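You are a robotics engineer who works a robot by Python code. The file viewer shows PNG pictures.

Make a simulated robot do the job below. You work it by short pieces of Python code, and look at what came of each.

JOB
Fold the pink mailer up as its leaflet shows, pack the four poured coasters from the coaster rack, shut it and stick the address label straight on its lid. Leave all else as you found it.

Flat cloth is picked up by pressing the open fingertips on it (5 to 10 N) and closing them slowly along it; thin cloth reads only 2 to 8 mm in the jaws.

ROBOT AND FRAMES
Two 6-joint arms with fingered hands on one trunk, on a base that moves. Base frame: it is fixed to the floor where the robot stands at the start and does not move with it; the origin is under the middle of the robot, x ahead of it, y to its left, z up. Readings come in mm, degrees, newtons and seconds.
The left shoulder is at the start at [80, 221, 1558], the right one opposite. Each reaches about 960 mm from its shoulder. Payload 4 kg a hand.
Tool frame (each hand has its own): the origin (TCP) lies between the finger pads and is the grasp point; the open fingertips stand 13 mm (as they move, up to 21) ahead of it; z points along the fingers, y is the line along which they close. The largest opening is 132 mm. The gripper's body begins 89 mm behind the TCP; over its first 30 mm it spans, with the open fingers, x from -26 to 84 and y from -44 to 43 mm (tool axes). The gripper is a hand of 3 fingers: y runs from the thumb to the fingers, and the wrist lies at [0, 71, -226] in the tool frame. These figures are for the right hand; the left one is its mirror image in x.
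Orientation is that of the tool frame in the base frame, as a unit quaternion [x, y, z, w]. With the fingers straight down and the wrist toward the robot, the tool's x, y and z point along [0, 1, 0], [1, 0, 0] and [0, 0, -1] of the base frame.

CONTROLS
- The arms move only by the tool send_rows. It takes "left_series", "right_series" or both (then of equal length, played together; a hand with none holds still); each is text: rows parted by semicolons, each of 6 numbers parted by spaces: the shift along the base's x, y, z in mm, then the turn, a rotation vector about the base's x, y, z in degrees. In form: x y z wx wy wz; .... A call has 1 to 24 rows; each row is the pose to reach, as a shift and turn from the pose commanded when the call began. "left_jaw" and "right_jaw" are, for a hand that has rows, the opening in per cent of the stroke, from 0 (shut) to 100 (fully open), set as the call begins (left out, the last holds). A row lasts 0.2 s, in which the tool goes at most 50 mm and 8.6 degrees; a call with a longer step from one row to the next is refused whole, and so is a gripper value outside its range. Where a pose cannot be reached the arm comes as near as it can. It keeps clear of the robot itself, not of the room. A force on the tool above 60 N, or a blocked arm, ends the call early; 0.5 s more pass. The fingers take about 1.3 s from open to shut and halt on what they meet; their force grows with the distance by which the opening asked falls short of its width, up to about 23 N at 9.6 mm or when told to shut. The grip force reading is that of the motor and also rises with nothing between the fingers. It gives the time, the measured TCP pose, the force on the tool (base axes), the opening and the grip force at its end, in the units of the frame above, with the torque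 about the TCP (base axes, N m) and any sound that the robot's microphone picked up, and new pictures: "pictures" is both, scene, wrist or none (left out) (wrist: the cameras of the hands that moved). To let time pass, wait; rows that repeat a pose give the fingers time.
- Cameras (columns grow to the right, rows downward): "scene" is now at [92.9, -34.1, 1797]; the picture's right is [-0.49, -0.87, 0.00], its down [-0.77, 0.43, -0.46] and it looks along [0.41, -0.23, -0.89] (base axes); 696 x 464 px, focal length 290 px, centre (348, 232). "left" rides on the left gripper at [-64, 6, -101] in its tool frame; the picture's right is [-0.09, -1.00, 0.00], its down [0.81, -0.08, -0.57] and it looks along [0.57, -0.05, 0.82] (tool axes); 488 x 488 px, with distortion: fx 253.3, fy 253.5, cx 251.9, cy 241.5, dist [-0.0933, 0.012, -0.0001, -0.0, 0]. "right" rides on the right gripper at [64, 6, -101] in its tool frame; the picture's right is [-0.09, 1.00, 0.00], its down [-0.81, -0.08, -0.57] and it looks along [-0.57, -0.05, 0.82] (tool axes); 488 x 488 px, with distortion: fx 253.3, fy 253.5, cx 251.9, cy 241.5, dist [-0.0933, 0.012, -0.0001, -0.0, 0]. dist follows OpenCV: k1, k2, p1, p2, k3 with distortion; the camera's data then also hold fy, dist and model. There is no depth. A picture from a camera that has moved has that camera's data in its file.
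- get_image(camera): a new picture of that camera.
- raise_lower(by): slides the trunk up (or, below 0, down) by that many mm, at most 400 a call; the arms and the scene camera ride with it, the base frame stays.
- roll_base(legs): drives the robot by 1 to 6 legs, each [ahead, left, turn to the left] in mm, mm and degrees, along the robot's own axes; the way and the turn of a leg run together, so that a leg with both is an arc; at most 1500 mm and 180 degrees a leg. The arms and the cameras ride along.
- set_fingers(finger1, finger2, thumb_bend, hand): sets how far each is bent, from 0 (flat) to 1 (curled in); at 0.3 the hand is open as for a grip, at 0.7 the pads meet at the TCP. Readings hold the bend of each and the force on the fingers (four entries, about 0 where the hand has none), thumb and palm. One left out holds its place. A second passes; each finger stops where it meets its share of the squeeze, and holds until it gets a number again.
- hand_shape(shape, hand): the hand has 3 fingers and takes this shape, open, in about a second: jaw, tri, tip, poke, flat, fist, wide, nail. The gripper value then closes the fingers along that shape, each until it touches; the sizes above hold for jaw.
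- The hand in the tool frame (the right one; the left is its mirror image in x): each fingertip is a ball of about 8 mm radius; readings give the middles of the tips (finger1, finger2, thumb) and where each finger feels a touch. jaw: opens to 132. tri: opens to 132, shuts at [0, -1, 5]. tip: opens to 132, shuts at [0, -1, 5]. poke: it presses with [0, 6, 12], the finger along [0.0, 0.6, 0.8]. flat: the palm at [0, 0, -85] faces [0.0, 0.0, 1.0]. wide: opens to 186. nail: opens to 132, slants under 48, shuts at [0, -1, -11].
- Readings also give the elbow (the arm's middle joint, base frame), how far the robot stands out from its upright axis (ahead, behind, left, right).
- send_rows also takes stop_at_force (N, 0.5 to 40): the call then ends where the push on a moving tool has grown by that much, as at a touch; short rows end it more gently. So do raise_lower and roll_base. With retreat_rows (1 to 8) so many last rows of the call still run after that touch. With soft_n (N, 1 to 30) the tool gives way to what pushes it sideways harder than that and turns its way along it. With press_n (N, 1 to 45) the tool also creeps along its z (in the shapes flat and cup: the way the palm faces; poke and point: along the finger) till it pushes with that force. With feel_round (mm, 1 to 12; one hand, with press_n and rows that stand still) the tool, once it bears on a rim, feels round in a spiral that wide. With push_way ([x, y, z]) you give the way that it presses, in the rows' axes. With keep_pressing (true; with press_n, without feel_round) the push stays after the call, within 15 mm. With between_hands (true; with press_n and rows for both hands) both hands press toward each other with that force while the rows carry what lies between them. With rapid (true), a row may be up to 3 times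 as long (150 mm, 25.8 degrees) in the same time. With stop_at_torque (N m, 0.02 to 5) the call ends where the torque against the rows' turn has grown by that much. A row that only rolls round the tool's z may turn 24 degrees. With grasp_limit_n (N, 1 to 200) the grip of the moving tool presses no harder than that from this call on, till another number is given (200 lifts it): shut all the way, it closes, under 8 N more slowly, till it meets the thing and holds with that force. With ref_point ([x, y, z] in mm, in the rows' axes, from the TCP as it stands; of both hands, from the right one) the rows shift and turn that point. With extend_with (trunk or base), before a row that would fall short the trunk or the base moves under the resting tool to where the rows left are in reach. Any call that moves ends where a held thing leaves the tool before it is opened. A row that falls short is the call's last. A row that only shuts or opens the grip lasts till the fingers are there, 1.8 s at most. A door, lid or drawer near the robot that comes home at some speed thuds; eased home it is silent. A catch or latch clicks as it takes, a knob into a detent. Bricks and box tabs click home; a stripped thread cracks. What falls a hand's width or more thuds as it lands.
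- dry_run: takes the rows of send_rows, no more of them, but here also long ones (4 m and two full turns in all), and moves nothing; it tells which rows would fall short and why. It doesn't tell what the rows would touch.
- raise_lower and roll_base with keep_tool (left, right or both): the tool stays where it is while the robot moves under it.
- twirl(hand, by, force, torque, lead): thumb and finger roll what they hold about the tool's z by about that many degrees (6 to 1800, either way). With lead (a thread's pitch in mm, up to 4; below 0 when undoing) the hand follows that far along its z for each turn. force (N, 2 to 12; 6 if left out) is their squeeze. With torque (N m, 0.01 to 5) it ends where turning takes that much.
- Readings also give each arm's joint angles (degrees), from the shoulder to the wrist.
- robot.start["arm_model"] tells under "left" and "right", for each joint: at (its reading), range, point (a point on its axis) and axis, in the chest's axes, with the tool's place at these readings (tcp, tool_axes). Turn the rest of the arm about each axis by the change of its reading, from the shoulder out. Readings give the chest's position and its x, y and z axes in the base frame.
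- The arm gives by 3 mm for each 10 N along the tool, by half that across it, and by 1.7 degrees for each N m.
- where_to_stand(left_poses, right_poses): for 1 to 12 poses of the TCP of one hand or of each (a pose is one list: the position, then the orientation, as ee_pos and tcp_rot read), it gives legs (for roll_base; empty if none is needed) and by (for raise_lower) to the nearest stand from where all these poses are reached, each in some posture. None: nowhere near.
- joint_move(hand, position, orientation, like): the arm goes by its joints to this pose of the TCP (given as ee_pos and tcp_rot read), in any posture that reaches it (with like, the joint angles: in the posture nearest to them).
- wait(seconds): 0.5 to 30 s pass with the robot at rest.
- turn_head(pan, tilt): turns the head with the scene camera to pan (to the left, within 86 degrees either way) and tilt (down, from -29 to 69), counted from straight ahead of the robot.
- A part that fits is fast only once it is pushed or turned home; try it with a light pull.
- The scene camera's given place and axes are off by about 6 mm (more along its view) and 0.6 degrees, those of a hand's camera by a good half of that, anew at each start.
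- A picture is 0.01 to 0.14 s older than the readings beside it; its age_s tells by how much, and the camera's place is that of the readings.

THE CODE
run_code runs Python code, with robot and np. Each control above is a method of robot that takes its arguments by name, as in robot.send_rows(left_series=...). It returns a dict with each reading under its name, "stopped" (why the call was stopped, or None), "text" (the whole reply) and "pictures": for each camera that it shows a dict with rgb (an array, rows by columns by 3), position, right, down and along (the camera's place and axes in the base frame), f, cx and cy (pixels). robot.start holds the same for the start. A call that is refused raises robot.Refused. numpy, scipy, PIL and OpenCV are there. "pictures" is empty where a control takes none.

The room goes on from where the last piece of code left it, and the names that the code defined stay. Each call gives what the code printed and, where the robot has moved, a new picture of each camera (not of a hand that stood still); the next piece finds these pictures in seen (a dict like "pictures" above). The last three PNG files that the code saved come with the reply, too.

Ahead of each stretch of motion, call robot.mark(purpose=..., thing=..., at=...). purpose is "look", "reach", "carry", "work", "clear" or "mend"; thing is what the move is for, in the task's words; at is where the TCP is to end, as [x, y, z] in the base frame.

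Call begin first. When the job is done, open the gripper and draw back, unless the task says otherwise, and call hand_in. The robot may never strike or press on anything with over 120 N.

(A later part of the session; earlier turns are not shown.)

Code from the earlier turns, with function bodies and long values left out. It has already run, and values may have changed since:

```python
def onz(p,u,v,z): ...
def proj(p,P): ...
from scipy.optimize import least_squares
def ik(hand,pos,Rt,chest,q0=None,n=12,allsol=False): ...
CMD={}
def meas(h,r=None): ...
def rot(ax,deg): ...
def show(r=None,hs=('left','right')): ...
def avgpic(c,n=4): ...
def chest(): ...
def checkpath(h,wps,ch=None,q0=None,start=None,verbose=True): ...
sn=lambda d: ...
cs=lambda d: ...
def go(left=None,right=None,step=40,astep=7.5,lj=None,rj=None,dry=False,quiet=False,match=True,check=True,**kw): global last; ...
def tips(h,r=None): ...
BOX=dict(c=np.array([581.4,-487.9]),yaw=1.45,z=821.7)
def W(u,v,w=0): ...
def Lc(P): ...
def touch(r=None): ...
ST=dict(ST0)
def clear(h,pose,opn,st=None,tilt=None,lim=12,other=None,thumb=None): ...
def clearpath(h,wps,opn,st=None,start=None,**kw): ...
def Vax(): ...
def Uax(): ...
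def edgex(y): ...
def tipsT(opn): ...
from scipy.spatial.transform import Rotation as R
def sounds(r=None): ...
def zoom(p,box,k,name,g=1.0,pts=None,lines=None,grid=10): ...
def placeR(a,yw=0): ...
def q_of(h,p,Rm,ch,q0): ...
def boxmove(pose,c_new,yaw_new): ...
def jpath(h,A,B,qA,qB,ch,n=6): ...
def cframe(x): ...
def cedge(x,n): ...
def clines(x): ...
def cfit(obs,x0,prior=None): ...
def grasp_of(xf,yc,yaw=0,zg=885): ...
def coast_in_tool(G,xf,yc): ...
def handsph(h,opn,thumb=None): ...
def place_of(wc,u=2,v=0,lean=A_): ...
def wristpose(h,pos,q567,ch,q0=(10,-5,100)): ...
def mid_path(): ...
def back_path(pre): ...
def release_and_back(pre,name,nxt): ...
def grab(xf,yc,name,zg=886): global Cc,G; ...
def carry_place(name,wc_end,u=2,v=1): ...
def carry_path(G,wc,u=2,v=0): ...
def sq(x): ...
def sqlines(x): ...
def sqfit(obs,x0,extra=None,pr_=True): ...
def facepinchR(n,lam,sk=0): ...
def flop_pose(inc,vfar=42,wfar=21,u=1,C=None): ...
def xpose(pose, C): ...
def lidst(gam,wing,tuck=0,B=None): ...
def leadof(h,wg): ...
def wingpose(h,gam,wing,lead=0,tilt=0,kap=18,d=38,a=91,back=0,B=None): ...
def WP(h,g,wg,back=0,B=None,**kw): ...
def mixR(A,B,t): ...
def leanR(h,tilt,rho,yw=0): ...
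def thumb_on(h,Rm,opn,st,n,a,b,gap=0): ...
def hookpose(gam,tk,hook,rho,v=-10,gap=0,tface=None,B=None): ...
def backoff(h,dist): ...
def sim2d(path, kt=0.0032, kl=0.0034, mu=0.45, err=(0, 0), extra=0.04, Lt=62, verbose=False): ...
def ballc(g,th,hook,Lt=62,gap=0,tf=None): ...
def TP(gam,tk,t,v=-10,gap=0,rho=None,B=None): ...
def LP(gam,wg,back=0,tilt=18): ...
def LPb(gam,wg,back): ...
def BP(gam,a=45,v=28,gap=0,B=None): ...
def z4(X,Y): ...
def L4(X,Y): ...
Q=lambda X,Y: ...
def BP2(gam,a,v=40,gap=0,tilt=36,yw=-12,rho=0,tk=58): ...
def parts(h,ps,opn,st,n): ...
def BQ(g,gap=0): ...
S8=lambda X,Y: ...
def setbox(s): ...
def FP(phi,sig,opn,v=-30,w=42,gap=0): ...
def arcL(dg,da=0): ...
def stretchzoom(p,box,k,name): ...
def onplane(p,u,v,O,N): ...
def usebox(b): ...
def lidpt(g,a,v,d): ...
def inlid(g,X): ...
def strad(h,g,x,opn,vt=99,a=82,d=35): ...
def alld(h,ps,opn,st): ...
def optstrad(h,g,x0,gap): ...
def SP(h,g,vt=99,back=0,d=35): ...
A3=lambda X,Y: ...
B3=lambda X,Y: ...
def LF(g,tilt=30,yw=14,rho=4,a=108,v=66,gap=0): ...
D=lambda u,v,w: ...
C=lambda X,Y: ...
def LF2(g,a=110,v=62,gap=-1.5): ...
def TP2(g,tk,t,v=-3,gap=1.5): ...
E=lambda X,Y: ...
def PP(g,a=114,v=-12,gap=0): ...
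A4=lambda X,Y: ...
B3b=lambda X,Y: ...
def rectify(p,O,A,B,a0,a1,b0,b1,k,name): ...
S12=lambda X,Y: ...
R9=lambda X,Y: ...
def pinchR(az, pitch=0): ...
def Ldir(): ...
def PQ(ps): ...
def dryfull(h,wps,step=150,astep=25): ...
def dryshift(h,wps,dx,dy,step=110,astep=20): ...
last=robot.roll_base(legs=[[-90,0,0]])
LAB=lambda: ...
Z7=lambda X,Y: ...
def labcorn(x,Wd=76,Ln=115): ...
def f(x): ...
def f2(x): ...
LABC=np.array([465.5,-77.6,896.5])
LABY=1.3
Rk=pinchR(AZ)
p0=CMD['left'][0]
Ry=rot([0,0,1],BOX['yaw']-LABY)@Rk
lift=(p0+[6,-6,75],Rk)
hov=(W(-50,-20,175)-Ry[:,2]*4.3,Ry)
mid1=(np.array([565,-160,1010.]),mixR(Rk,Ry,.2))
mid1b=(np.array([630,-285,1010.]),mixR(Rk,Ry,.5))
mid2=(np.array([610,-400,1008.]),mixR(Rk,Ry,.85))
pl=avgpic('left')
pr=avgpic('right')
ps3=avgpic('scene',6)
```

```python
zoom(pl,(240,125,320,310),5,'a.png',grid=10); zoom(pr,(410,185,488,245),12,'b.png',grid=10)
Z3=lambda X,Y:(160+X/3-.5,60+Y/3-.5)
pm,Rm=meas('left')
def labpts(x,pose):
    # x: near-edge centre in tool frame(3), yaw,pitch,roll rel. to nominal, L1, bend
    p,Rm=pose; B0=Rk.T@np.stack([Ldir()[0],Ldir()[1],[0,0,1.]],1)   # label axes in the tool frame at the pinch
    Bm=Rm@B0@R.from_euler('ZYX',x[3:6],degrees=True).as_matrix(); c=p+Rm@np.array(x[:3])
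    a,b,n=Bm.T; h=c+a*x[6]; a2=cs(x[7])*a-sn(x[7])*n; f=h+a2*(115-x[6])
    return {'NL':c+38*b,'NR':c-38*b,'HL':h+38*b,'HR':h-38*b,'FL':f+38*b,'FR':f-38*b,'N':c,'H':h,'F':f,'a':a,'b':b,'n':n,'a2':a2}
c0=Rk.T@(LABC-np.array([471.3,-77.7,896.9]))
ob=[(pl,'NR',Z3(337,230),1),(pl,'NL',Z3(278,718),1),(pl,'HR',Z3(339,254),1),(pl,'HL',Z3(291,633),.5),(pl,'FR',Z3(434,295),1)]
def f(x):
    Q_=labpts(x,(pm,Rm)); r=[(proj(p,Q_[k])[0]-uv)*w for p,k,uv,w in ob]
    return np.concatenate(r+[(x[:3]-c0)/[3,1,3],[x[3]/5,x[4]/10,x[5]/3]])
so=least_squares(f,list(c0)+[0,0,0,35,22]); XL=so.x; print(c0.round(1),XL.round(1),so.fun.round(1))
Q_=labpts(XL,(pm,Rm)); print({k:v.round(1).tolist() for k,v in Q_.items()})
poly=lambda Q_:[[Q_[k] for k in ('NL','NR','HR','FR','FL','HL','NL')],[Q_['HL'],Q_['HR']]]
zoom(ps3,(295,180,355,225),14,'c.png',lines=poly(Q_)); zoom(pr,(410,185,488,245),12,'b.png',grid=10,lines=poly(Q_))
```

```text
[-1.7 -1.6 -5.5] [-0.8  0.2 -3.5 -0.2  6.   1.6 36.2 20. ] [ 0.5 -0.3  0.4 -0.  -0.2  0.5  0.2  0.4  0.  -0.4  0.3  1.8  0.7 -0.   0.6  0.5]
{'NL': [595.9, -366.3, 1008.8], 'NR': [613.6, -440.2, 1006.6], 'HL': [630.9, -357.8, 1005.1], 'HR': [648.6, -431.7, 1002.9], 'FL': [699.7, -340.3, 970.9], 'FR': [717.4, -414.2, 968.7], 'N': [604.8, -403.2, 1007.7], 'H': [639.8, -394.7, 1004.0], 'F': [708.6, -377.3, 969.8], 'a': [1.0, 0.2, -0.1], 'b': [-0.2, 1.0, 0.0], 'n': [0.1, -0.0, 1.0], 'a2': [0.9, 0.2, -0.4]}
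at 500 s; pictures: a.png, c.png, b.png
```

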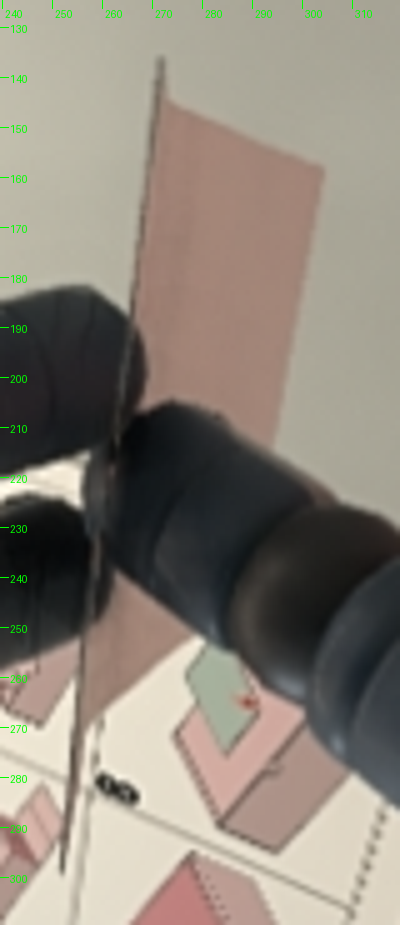

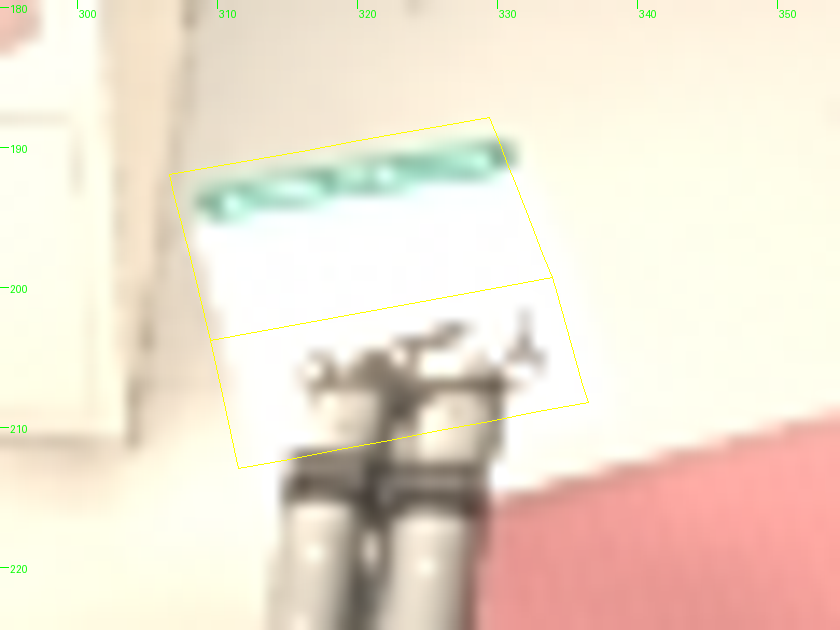

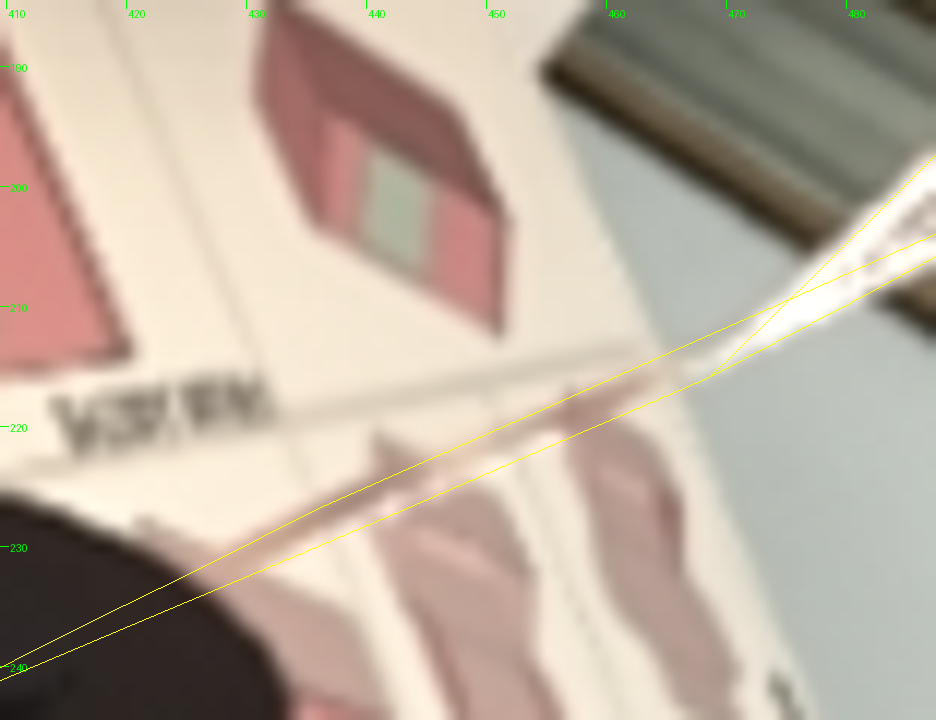

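```python
def surf(u): return 68.5+0.033*u
UF,VC=58.0,-20.0
def labpose(th1,th2,F=None,dyaw=0):
    F=W(UF,VC,surf(UF)+.3) if F is None else F
    U_=rot([0,0,1],dyaw)@Uax(); V_=rot([0,0,1],dyaw)@Vax(); Z=np.array([0,0,1.])
    a1=cs(th1)*U_-sn(th1)*Z; a2=cs(th2)*U_-sn(th2)*Z
    N=F-a2*(115-XL[6])-a1*XL[6]
    Bm=np.stack([a1,V_,np.cross(a1,V_)],1)
    B0=Rk.T@np.stack([Ldir()[0],Ldir()[1],[0,0,1.]],1)@R.from_euler('ZYX',XL[3:6],degrees=True).as_matrix()
    Rm=Bm@B0.T
    return (N-Rm@XL[:3],Rm)
ST.update(lidst(92,89,92))
for th1,th2 in ((10,30),(20,22),(30,13),(36,8),(40,5),(45,3)):
    ps=labpose(th1,th2); e,q=ik('left',ps[0],ps[1],chest(),q0=np.array(last['left_joint angles'],float))
    print(th1,th2,Lc(ps[0]).round(),q.round(),clear('left',ps,0,lim=25))
LPf=labpose(40,5)
def RP(u,v,gap,tilt=38,rho=0,yw=0,opn=34):
    Rm=leanR('right',tilt,rho,yw); return (W(u,v,surf(u)+9+gap)-Rm@tipsT(opn)[2],Rm)
for tilt in (28,38):
  for rho in (-15,0,10):
    for yw in (-20,0):
        ps=RP(22,-24,0,tilt,rho,yw); e,q=ik('right',ps[0],ps[1],chest(),q0=np.array(last['right_joint angles'],float))
        print(tilt,rho,yw,round(e),q.round(),ps[1][:,2].round(2),clear('right',ps,34,other=(LPf,0),lim=60).get('other'),parts('right',ps,34,ST,'lid'))
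```

```text
10 30 [-42. -20. 116.] [-48.   1.   0.  77. -41. -48.  66.] {'F': (12, 'th1'), 'lid': (18, 'th1'), 'tuck': (18, 'th1')}
20 22 [-46. -20. 112.] [-46.   0.   0.  83. -26. -54.  56.] {'F': (16, 'th1'), 'lid': (21, 'th1'), 'tuck': (22, 'th1')}
30 13 [-47. -20. 105.] [-43.   1.   0.  86. -14. -61.  48.] {'F': (15, 'th2'), 'lid': (19, 'th2'), 'tuck': (20, 'th2')}
36 8 [-46. -20. 101.] [-41.   2.   0.  87.  -7. -66.  44.] {'F': (14, 'th2'), 'lid': (18, 'th2'), 'tuck': (19, 'th2')}
40 5 [-45. -20.  99.] [-39.   3.   0.  87.  -3. -69.  42.] {'F': (13, 'th2'), 'lid': (17, 'th2'), 'tuck': (18, 'th2')}
45 3 [-44. -20.  98.] [-37.   5.   0.  87.   2. -74.  40.] {'F': (14, 'th2'), 'lid': (18, 'th2'), 'tuck': (19, 'th2')}
28 -15 -20 5 [ -15.   54.    0.   12.  -12.  -76. -108.] [-0.49  0.32 -0.81] (30, 'f1T') {'thT': -0.2, 'th2': 2.2, 'th1': 13.4, 'f2T': 23.5, 'f1T': 30.1}
28 -15 0 0 [-15.  54.   0.  12. -12. -81. -89.] [-0.35  0.39 -0.85] (45, 'f1T') {'thT': -0.2, 'th2': 2.8, 'th1': 16.0, 'f2T': 18.8, 'f22': 25.7}
28 0 -20 0 [ -15.   31.    0.   56.  -11.  -83. -110.] [-0.27  0.38 -0.88] (24, 'f1T') {'thT': -0.2, 'th2': 2.9, 'th1': 16.5, 'f2T': 23.4, 'f1T': 24.2}
28 0 0 0 [-15.  29.   0.  59. -12. -88. -90.] [-0.13  0.45 -0.88] (22, 'cam') {'thT': -0.2, 'th2': 3.0, 'th1': 16.9, 'f2T': 22.9, 'f1T': 23.7}
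28 10 -20 0 [ -15.   23.    0.   69.  -11.  -78. -109.] [-0.12  0.42 -0.9 ] (15, 'f11') {'thT': -0.3, 'th2': 3.2, 'th1': 18.0, 'f1T': 19.4, 'f2T': 22.5}
28 10 0 0 [-15.  21.   0.  71. -12. -82. -89.] [ 0.02  0.49 -0.87] (9, 'cam') {'thT': -0.2, 'th2': 2.9, 'th1': 16.7, 'f1T': 21.4, 'f2T': 24.7}
38 -15 -20 16 [ -12.   53.    0.   12.   -3.  -77. -112.] [-0.55  0.45 -0.71] (32, 'f1T') {'thT': -0.1, 'th2': 1.1, 'th1': 8.3, 'f2T': 30.1, 'th0': 30.9}
38 -15 0 3 [-11.  53.   0.  12.  -3. -80. -94.] [-0.36  0.54 -0.76] (46, 'f1T') {'thT': -0.1, 'th2': 1.7, 'th1': 11.3, 'f2T': 25.9, 'f22': 32.8}
38 0 -20 0 [ -11.   35.    0.   48.   -2.  -82. -114.] [-0.36  0.5  -0.79] (23, 'f1T') {'thT': -0.1, 'th2': 1.8, 'th1': 11.6, 'f2T': 30.8, 'f1T': 31.6}
38 0 0 0 [-11.  30.   0.  56.  -2. -86. -95.] [-0.17  0.59 -0.79] (32, 'cam') {'thT': -0.1, 'th2': 1.8, 'th1': 11.9, 'f2T': 30.3, 'f1T': 31.1}
38 10 -20 0 [ -11.   26.    0.   63.   -1.  -78. -115.] [-0.23  0.54 -0.81] (16, 'f12') {'thT': -0.2, 'th2': 2.1, 'th1': 13.2, 'f1T': 27.0, 'f2T': 30.1}
38 10 0 0 [-10.  22.   0.  68.  -1. -80. -95.] [-0.04  0.63 -0.78] (23, 'cam') {'thT': -0.1, 'th2': 1.8, 'th1': 11.8, 'f1T': 28.8, 'f2T': 32.1}
at 500 s; pictures: none, as the robot has not moved
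```

```python
Fh=W(UF,VC,surf(UF)+20)
hov=labpose(10,30,Fh)
via=(labpose(8,28,W(UF+10,VC+45,surf(UF)+60))[0],mixR(CMD['left'][1],hov[1],.7))
rr=RP(25,-135,38,36)
print(clear('right',rr,34,other=(hov,0),lim=60)); print(dryfull('left',[via,hov],30,8))
go(left=[via,hov],right=[rr],step=20,astep=5); touch()
pl=avgpic('left'); pr=avgpic('right',6); ps3=avgpic('scene',6)
x=XL.copy(); Q_=labpts(x,meas('left'))
tg=[W(u,v,surf(u)) for u,v in ((58,18),(58,-58),(-57,-58),(-57,18),(58,18))]
zoom(pl,(160,60,440,360),3,'a.png',grid=20,lines=poly(Q_)+[tg]); zoom(pr,(120,0,488,260),3,'b.png',grid=20,lines=poly(Q_)+[tg]); zoom(ps3,(310,185,410,270),9,'c.png',lines=poly(Q_))
```

```text
{'eBR': (51, 'thT'), 'lid': (52, 'thT'), 'wR': (52, 'thT'), 'oR': (44, 'thT'), 'sR': (43, 'thT'), 'iR': (47, 'thT')}
(6, 'every row is in reach')
left pos [ 587.1 -539.5  959.3] z [1.0, -0.05, -0.05] y [0.06, 0.04, 1.0] F [0.0, 0.1, 0.0] open 0.0 grip 13.9 ff [6.2, 6.5, 0.0, 0.0, 12.0, 0.0] q [-48.0, -1.0, 0.0, 82.0, -40.0, -51.0, 64.0]
right pos [ 678.6 -612.5  957.7] z [-0.16, 0.57, -0.81] y [-0.22, 0.78, 0.59] F [-0.3, -0.4, 0.3] open 32.9 grip 0.1 ff [0.0, 0.0, 0.0, 0.1, 0.0, 0.0] q [-1.0, 32.0, 0.0, 60.0, -4.0, -91.0, -105.0]
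t 503.1 stopped None ["left joints allow a turn about the tool's z of: [210.0, -60.0]", "right joints allow a turn about the tool's z of: [50.0, -60.0]", 'stops so far: 2, the hardest at 67 N']
['left_touch: [[-12.2, -1.2, 3.2], [12.2, -0.9, 2.8], [0.0, -0.9, 4.8]]']
at 503 s; pictures: scene, right, left, a.png, b.png, c.png
```

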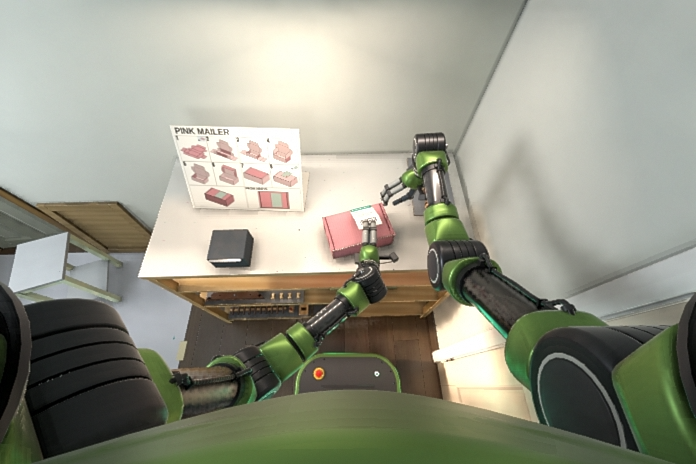

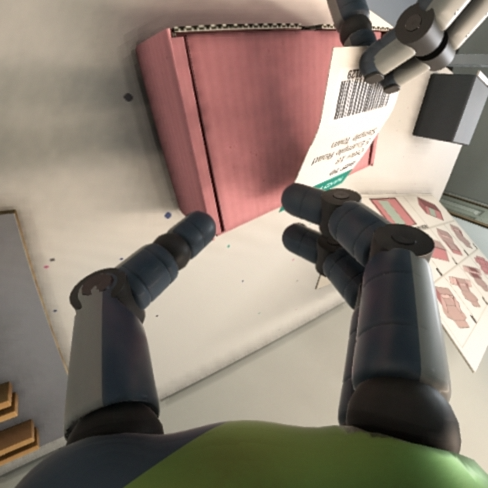

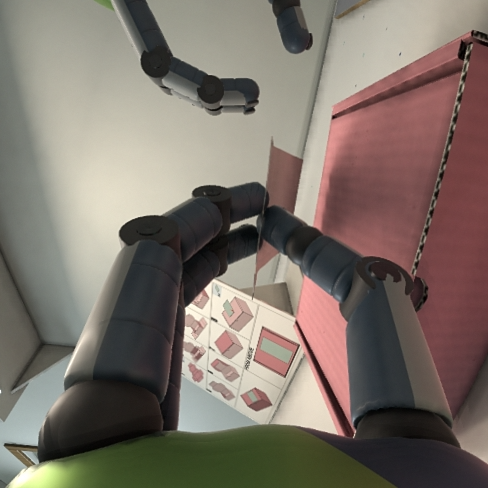

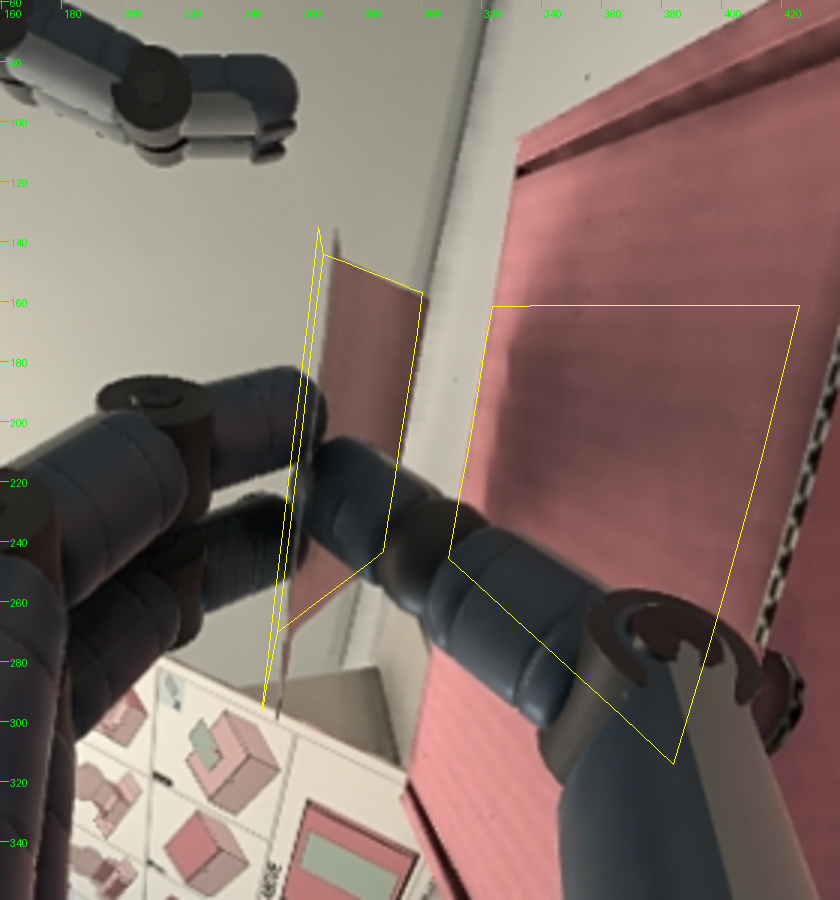

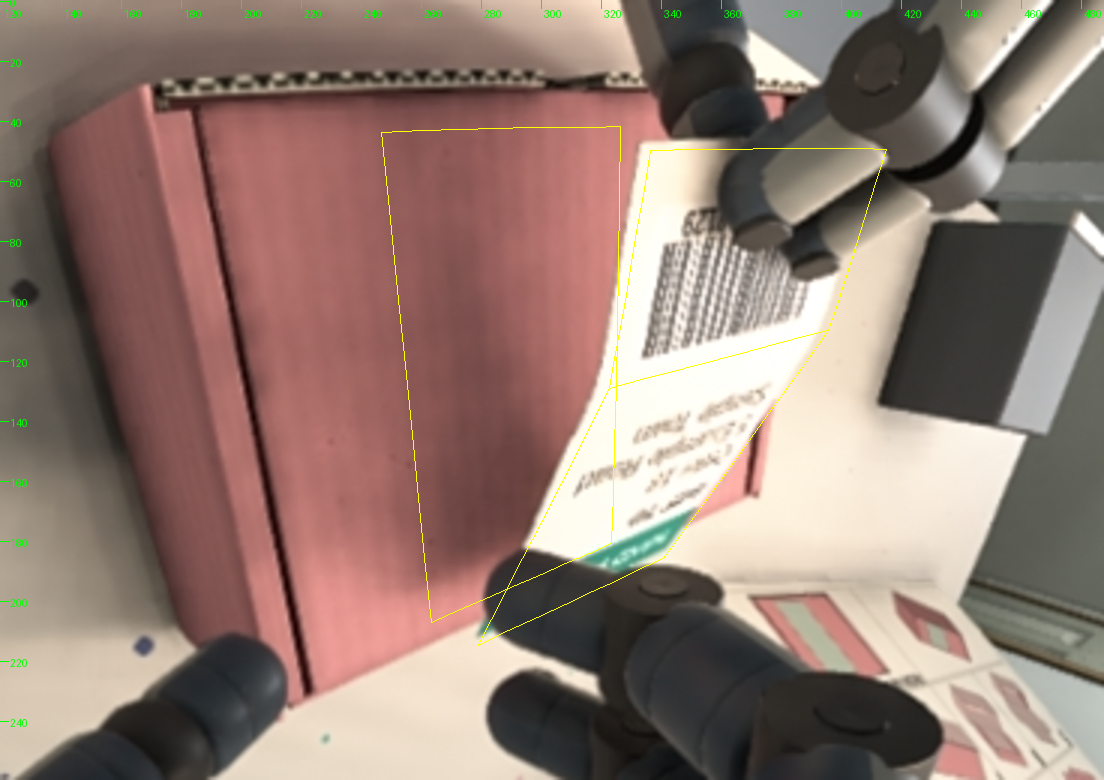

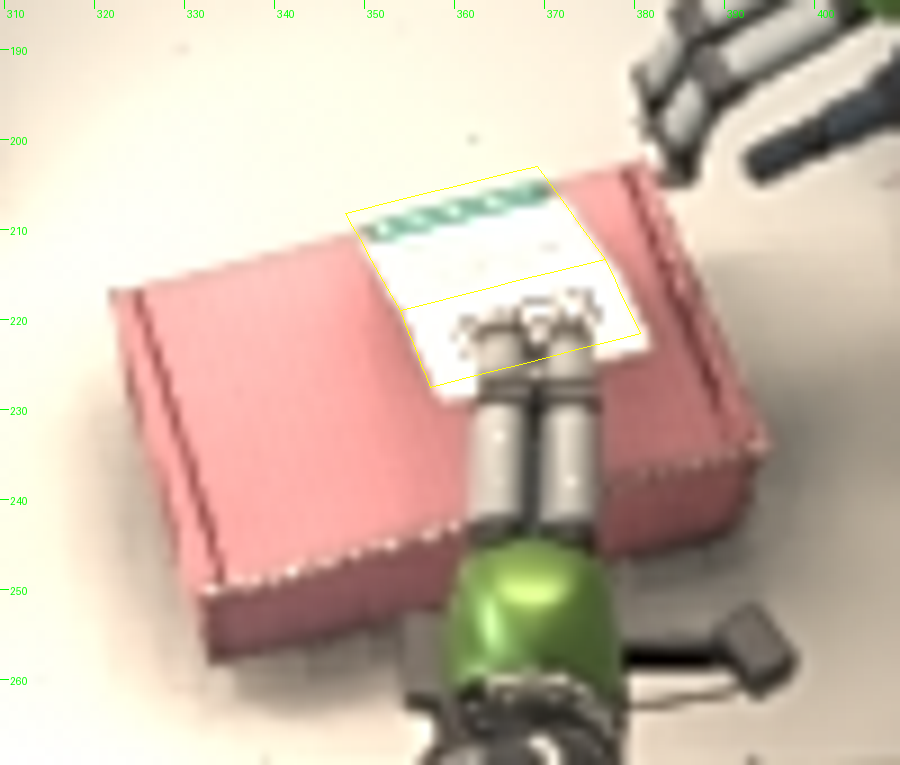

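```python
Rb=lambda X,Y:(120+X/3-.5,Y/3-.5); Lb=lambda X,Y:(160+X/3-.5,60+Y/3-.5); Sb=lambda X,Y:(310+X/9-.5,185+Y/9-.5)
def pert(p,d):
    q=dict(p); Rm=R.from_rotvec(d[3:],degrees=True).as_matrix()
    q['position']=p['position']+d[:3]
    for k in ('right','down','along'): q[k]=Rm@np.array(p[k])
    return q
boxobs={'r':[((-69,-104,68),Rb(163,82)),((-63.5,-99.5,70),Rb(197,110)),((66,-99.5,71),Rb(307,690)),((-63.5,100,69),Rb(790,102)),((66,100,71),Rb(750,494)),((-68,-13,68),Rb(545,81)),((-68,13,68),Rb(603,79)),((-68,-110,-1),Rb(49,150))],
 'l':[((64,-100,71),Lb(519,173)),((68,-108.5,72),Lb(518,139)),((64,100,71),Lb(406,790)),((-68,-13,68),Lb(762,645)),((-68,-104,68),(470,36.5))],
 's':[((64,100,71),Sb(138,295)),((64,-100,71),Sb(627,172)),((-63.5,100,69),Sb(222,583)),((-63.5,-100,69),Sb(730,440))]}
labobs={'r':[('NR',Rb(641,142)),('HR',Rb(602,375)),('FR',Rb(477,638))],'l':[('NR',Lb(337,230)),('NL',Lb(277,719)),('HR',Lb(336,254)),('HL',Lb(290,633)),('FR',Lb(429,297))],'s':[('NR',Sb(649,350)),('NL',Sb(442,400)),('FL',Sb(358,228)),('FR',Sb(545,182))]}
cams={'r':pr,'l':pl,'s':ps3}; poseL=meas('left')
def f(z):
    r=[]; Q_=labpts(z[:8],poseL)
    for i,c in enumerate('rls'):
        p=pert(cams[c],z[8+6*i:14+6*i]); w=2 if c=='s' else 1
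        for X,uv in boxobs[c]: r+=list((proj(p,W(*X))[0]-uv)*.7*w)
        for k,uv in labobs[c]: r+=list((proj(p,Q_[k])[0]-uv)*w)
        r+=list(z[8+6*i:14+6*i]/np.array([3,3,3,.7,.7,.7])/(2 if c=='s' else 1))
    r+=list((z[:8]-XL)/[5,5,5,3,3,3,2,5]); return np.array(r)
so=least_squares(f,np.r_[XL,np.zeros(18)],loss='soft_l1',f_scale=1.5); z=so.x
print(z[:8].round(1),XL.round(1),z[8:].round(1).reshape(3,6)); print(so.fun.round(1))
Q_=labpts(z[:8],poseL); print({k:Lc(Q_[k]).round(1).tolist() for k in ('NL','NR','HL','HR','FL','FR','F','N')}); print('yaw rel',np.degrees(np.arctan2(Q_['a']@Vax(),Q_['a']@Uax())),np.degrees(np.arctan2(-Q_['b']@Uax(),Q_['b']@Vax())))
Q0=labpts(XL,CMD['left']); print('planned',Lc(Q0['F']),Lc(Q0['N']))
zoom(pert(pr,z[8:14]),(120,0,488,260),3,'b.png',grid=20,lines=poly(Q_)+[tg],pts=[W(*X) for X,_ in boxobs['r']])
```

```text
[-1.8 -1.3 -5.1 -0.9  5.1  0.9 36.1 19.8] [-0.8  0.2 -3.5 -0.2  6.   1.6 36.2 20. ] [[-1.  -2.8  2.9  0.1  0.2 -0.6]
 [-1.7  0.9 -1.1 -0.2 -1.2 -0.8]
 [-5.6  2.4  3.9  0.2 -0.4 -0.3]]
[ 1.6 -0.5  1.5  0.3  2.3  2.1  0.5  0.2 -0.4  0.9 -2.6 -0.9  1.  -0.2 -1.2 -1.  -1.4 -0.3 -0.1  0.2 -0.1  0.5 -0.3 -0.9  1.   0.1  0.3 -0.9 -0.4 -1.1 -1.   0.2  0.1 -0.9  1.2 -3.9  1.   2.7 -0.8
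 -0.3 -0.3 -0.1 -0.2  0.8 -0.1  1.1  0.8 -0.6 -0.6  0.3 -0.4 -0.3 -1.8 -1.2 -0.3 -0.4  0.5 -0.6  0.3  0.2  2.1  0.8 -0.4  0.1 -0.7  1.  -0.5 -0.3  0.4 -0.7 -0.9  0.4  0.6  0.1 -0.3 -0.2 -0.2 -0.3
 -0.3 -0.2 -0.3 -0.2 -0.  -0. ]
{'NL': [-49.2, 16.1, 135.5], 'NR': [-49.7, -59.9, 136.2], 'HL': [-13.5, 15.8, 129.9], 'HR': [-14.1, -60.2, 130.6], 'FL': [55.7, 14.9, 92.0], 'FR': [55.1, -61.1, 92.7], 'F': [55.4, -23.1, 92.4], 'N': [-49.5, -21.9, 135.9]}
yaw rel -0.48584470122153267 -0.401321398607519
planned [ 58.01 -20.    90.44] [-45.89 -20.   136.11]
at 503 s; pictures: b.png
```

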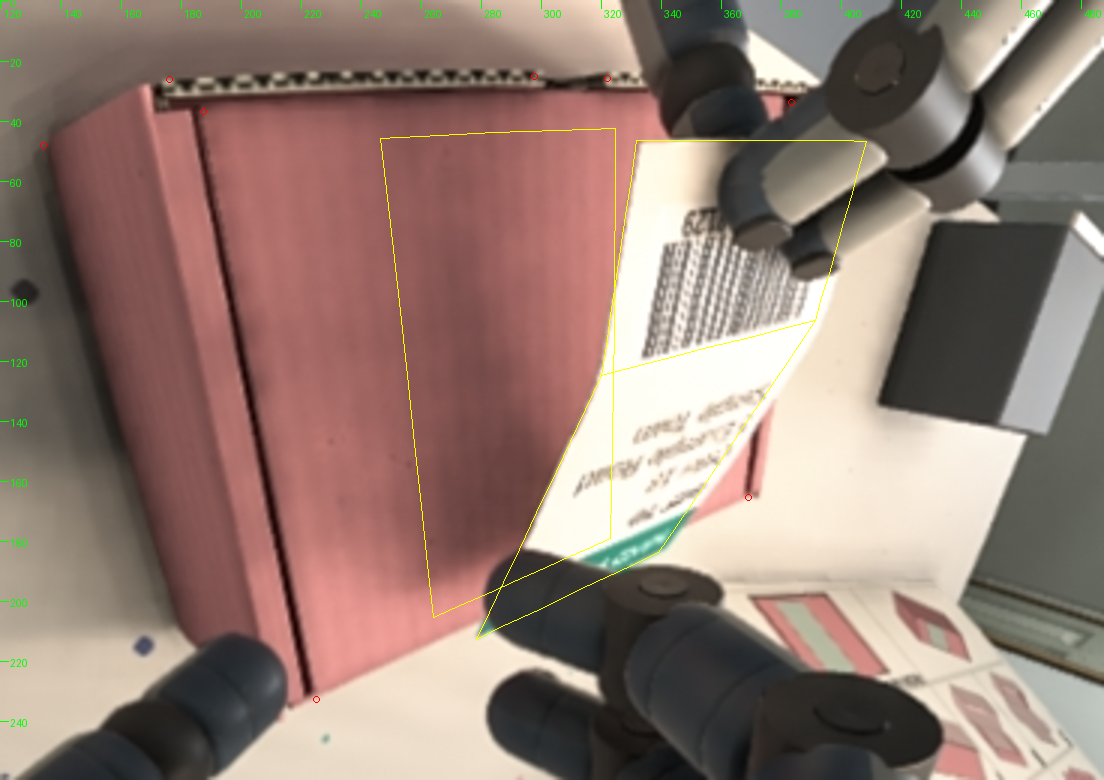

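```python
Fc=W(UF+3,VC+2,surf(UF)+.3)
LQ=lambda t1,t2,dz=0: labpose(t1,t2,Fc+[0,0,dz],dyaw=.45)
wl=[LQ(10,29.5,5),LQ(11,29,0),LQ(20,21),LQ(30,12),LQ(38,4.5)]
robot.mark(purpose='carry',thing='address label',at=wl[-1][0].round().tolist())
go(left=wl,step=6,astep=3.5,quiet=True); show(hs=['left']); touch(); print(sounds())
pl=avgpic('left'); pr=avgpic('right',6); ps3=avgpic('scene',6)
zoom(pl,(160,20,440,360),3,'a.png',grid=20,lines=[tg]); zoom(pert(pr,z[8:14]),(120,0,488,260),3,'b.png',grid=20,lines=[tg]); zoom(pert(ps3,z[20:26]),(310,185,410,270),9,'c.png',lines=[tg])
```

```text
left pos [ 585.3 -536.3  919.6] z [0.87, -0.08, -0.49] y [0.5, 0.18, 0.85] F [0.4, -0.4, 0.4] open 0.0 grip 13.9 ff [6.1, 6.6, 0.0, 0.0, 12.2, 0.0] q [-40.0, 2.0, 0.0, 87.0, -6.0, -67.0, 44.0]
t 506.3 stopped None ["left joints allow a turn about the tool's z of: [240.0, -80.0]", 'stops so far: 2, the hardest at 67 N']
['left_touch: [[-11.7, -1.4, 4.5], [11.3, -1.8, 2.7], [-0.5, -1.4, 4.0]]']
[]
at 506 s; pictures: scene, left, a.png, b.png, c.png
```

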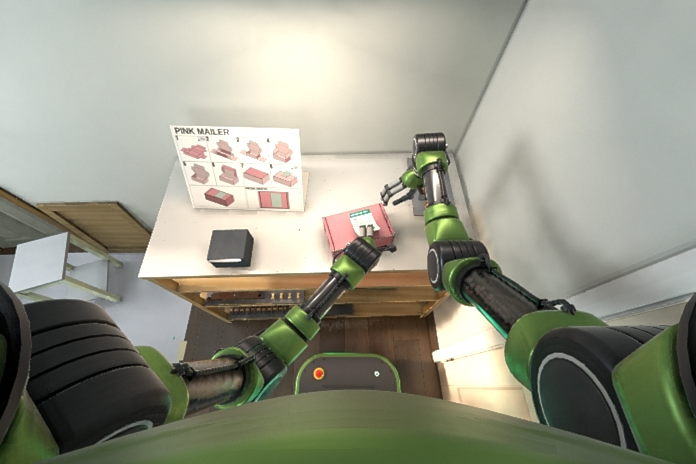

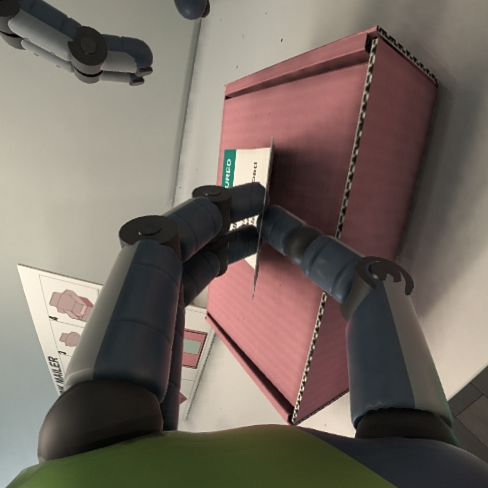

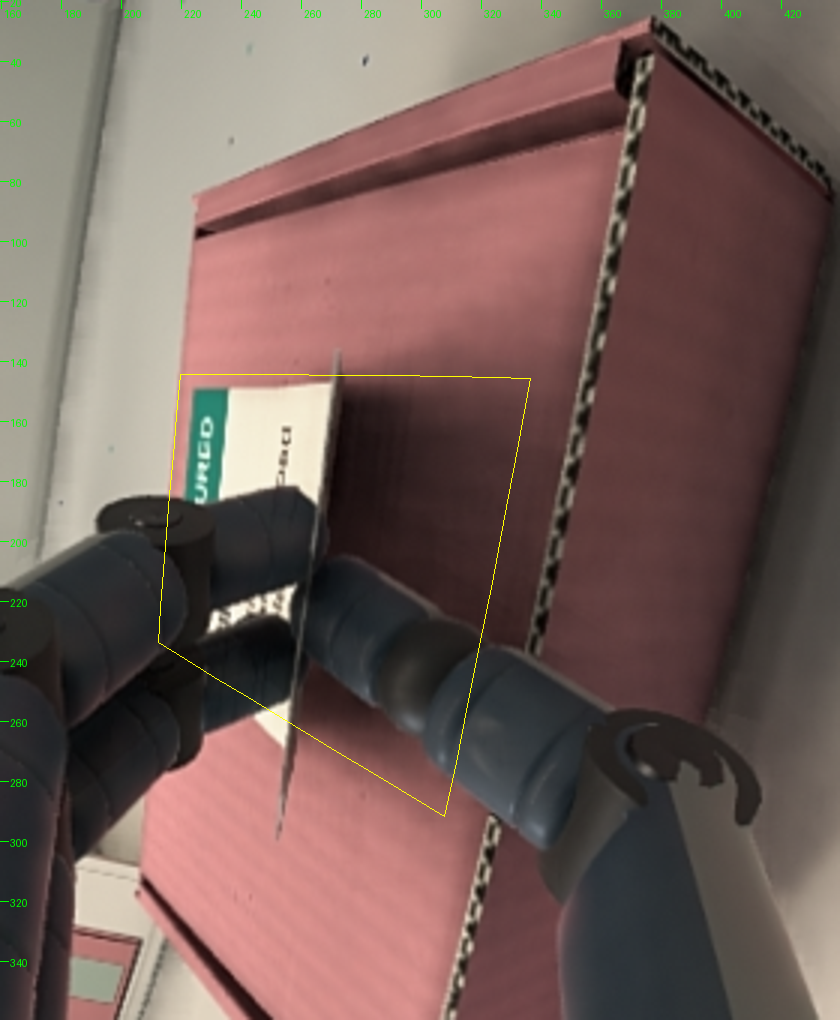

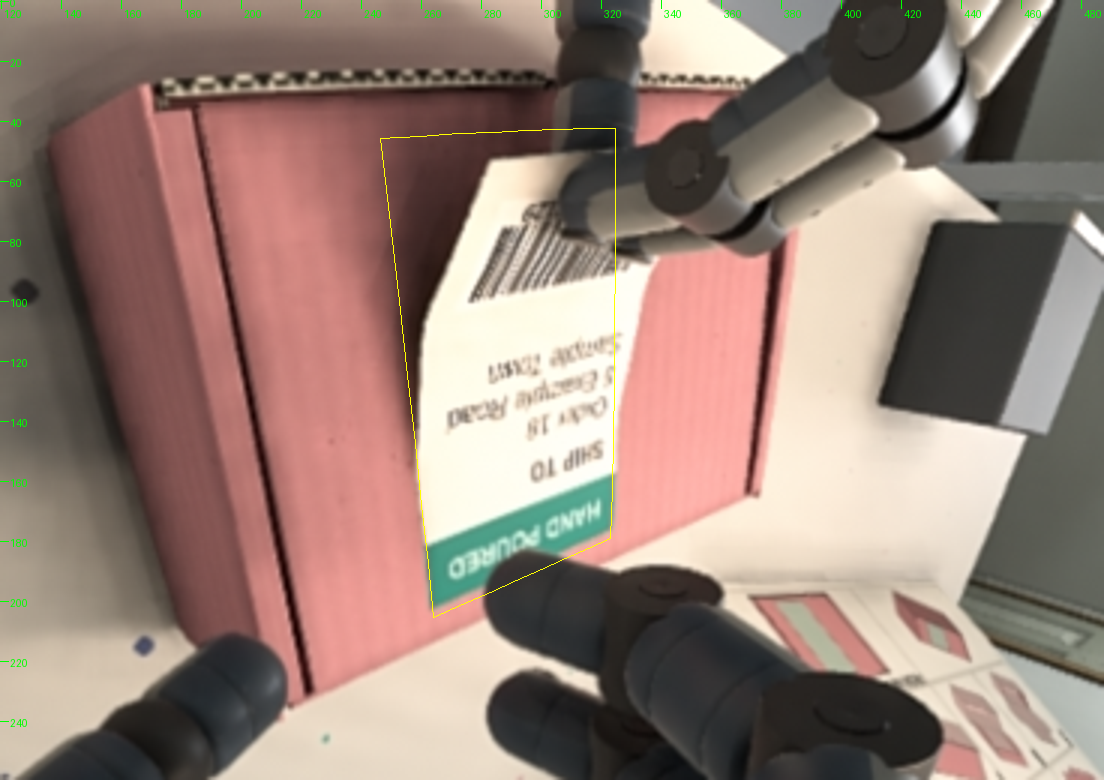

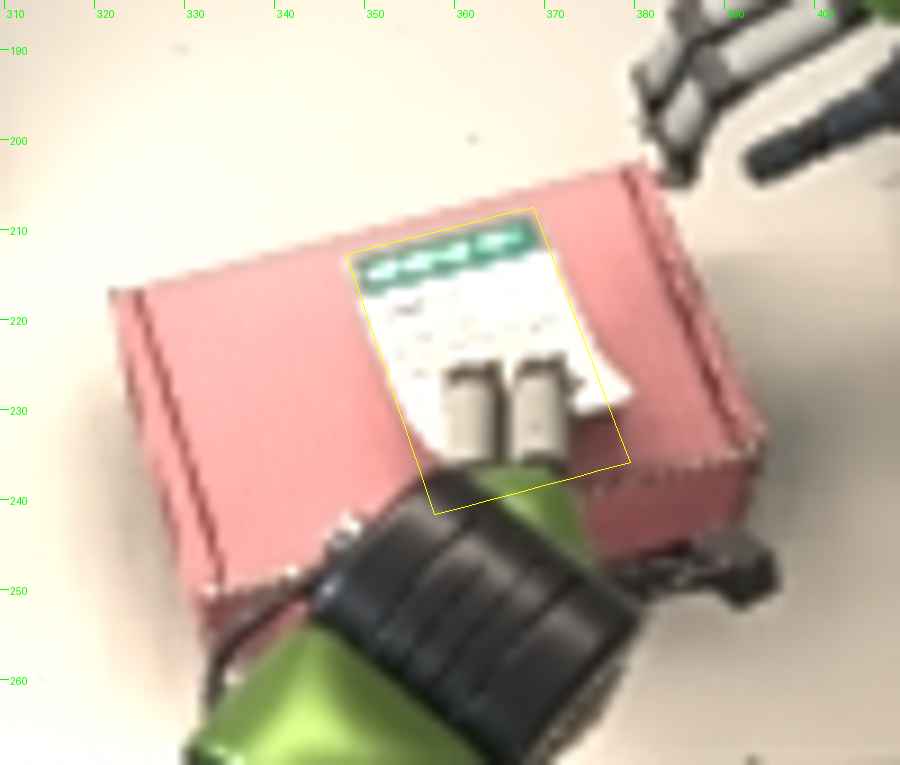

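```python
prc=pert(pr,z[8:14])
def topview(p,name,k=5,w=70.5):
    return rectify(p,W(0,0,w),-Vax(),Uax(),-120,120,-80,85,k,name)
im=topview(prc,'a.png')
im2=topview(pert(ps3,z[20:26]),'b.png',k=4)
for nm,XY in (('FR',(435,608)),('teal R',(427,546)),('R edge',(418,440)),('teal L',(615,473)),('FL',(612,540)),('back1',(400,652)),('back2',(470,625)),('back3',(690,522)),('Rgap front',(197,110)),('Rgap rear',(307,690)),('Lgap rear',(750,494)),('Lgap mid',(775,260))):
    print(nm,Lc(onz(prc,*Rb(*XY),822.5+70.5)).round(1))
```

```text
FR [ 55.2 -57.4  70.5]
teal R [ 36.  -58.4  70.5]
R edge [  7.6 -58.3  70.5]
teal L [35.8 18.2 70.5]
FL [58.6 18.4 70.5]
back1 [ 63.9 -71.   70.5]
back2 [ 65.6 -44.9  70.5]
back3 [65.2 62.4 70.5]
Rgap front [ -63.6 -101.    70.5]
Rgap rear [  62.3 -101.6   70.5]
Lgap rear [ 64.9 101.5  70.5]
Lgap mid [-18.2  97.4  70.5]
at 506 s; pictures: a.png, b.png
```

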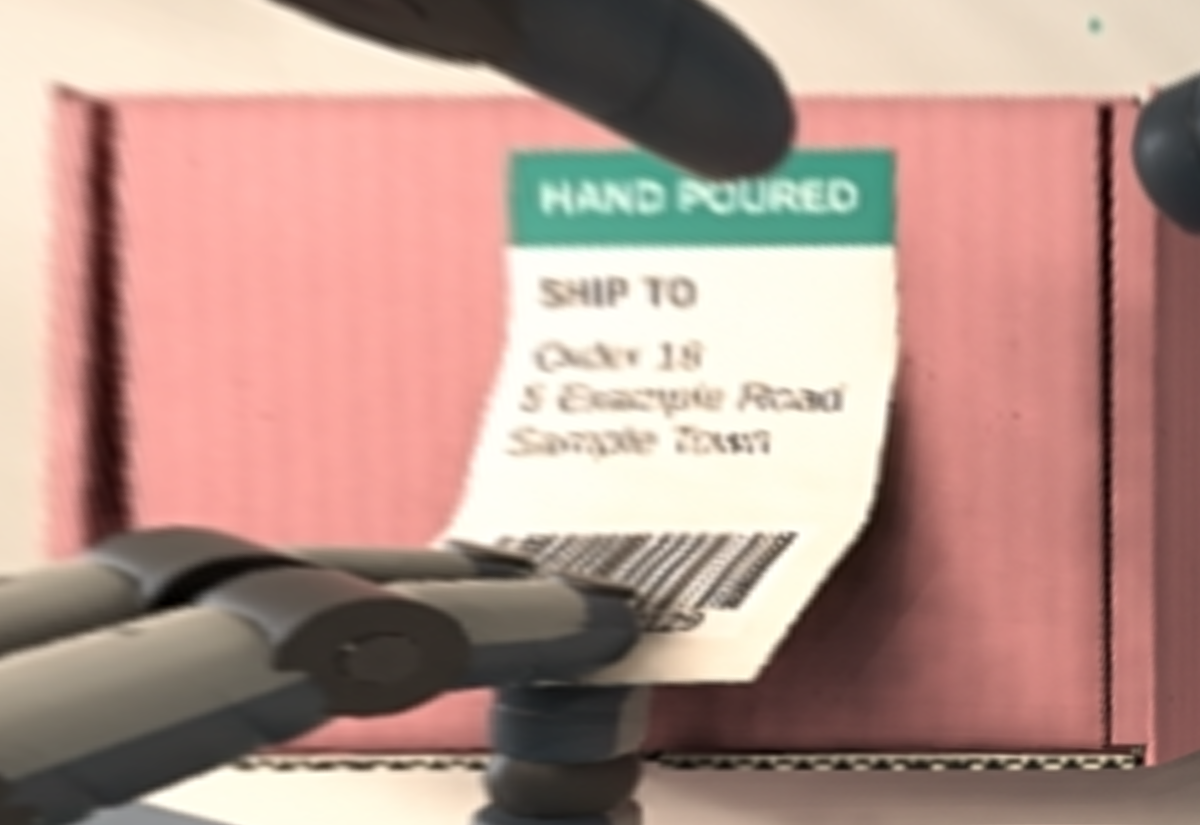

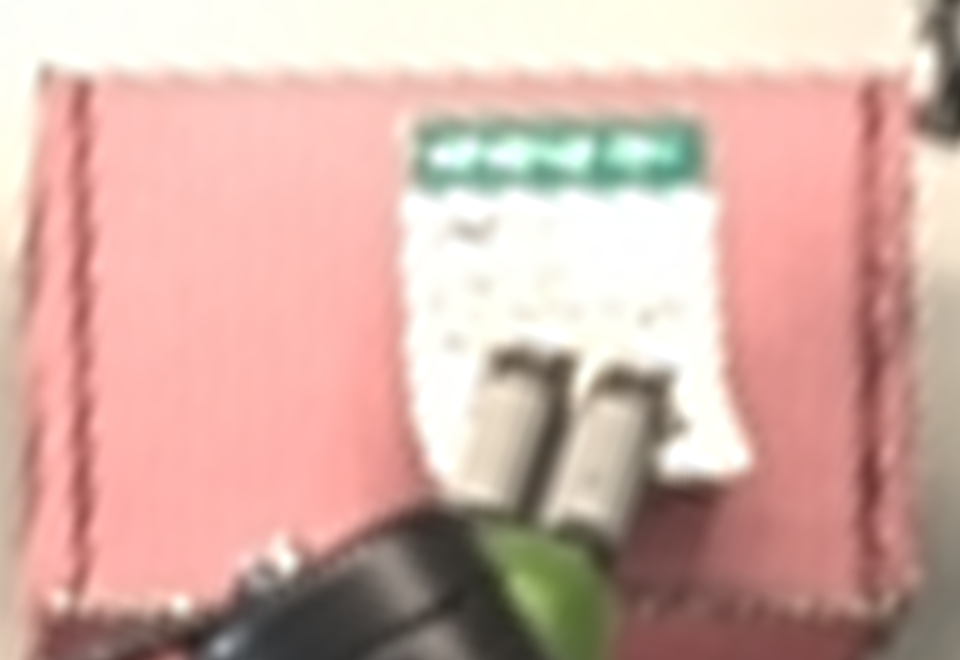

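```python
a1=RP(37,-20,12,34); a0=RP(35,-55,30,35)
clearpath('right',[a0,a1,RP(37,-20,0,34)],34,other=(CMD['left'],0),lim=40); print(dryfull('right',[a0,a1,RP(37,-20,-5,34)],30,8))
robot.mark(purpose='work',thing='address label',at=RP(37,-20,0,34)[0].round().tolist())
go(right=[a0,RP(37,-20,6,34)],step=22,quiet=True)
go(right=[RP(37,-20,-9,34)],step=2,stop_at_force=6,quiet=True,check=False); show(); touch(); print(sounds(),Lc(tips('right')[2]))
pl=avgpic('left'); pr=avgpic('right',6)
zoom(pl,(160,20,440,360),3,'a.png',grid=20); zoom(pr,(0,0,488,330),2,'b.png',grid=20)
```

```text
right clear {'oR': (35, 'thT', 2), 'sR': (31, 'thT', 3), 'iR': (32, 'thT', 3), 'lid': (1, 'thT', 14), 'wR': (36, 'thT', 3), 'B': (22, 'thT', 14), 'other': (34, 'cam', 14)} of 15
(6, 'every row is in reach')
left pos [ 585.  -536.4  920. ] z [0.87, -0.08, -0.49] y [0.5, 0.18, 0.85] F [-0.6, -0.2, -0.3] open 0.0 grip 14.4 ff [6.5, 5.7, 0.0, 0.1, 12.0, 0.1] q [-40.0, 2.0, 0.0, 87.0, -6.0, -67.0, 44.0]
right pos [ 656.9 -496.4  917.1] z [-0.14, 0.54, -0.83] y [-0.23, 0.8, 0.56] F [-2.0, 0.7, 3.9] open 32.0 grip 0.0 ff [0.1, 0.1, 0.0, 0.1, 4.6, 0.1] q [-14.0, 32.0, 0.0, 54.0, -6.0, -85.0, -92.0]
t 511.1 stopped stopped in row 8 (right hand): the force on the tool changed by as much as was asked; the commanded pose now lies on the row's line, as far along as the tool got ["right joints allow a turn about the tool's z of: [40.0, -70.0]", 'stops so far: 2, the hardest at 67 N', "stopped in row 8 (right hand): the force on the tool changed by as much as was asked; the commanded pose now lies on the row's line, as far along as the tool got"]
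['left_touch: [[-12.0, -1.4, 4.1], [12.2, -0.9, 4.1], [0.0, -1.7, 3.6]]', 'right_touch: [-, -, [-5.7, -25.9, 14.2]]']
[] [ 34.96 -17.03  78.05]
at 511 s; pictures: scene, right, a.png, b.png
```

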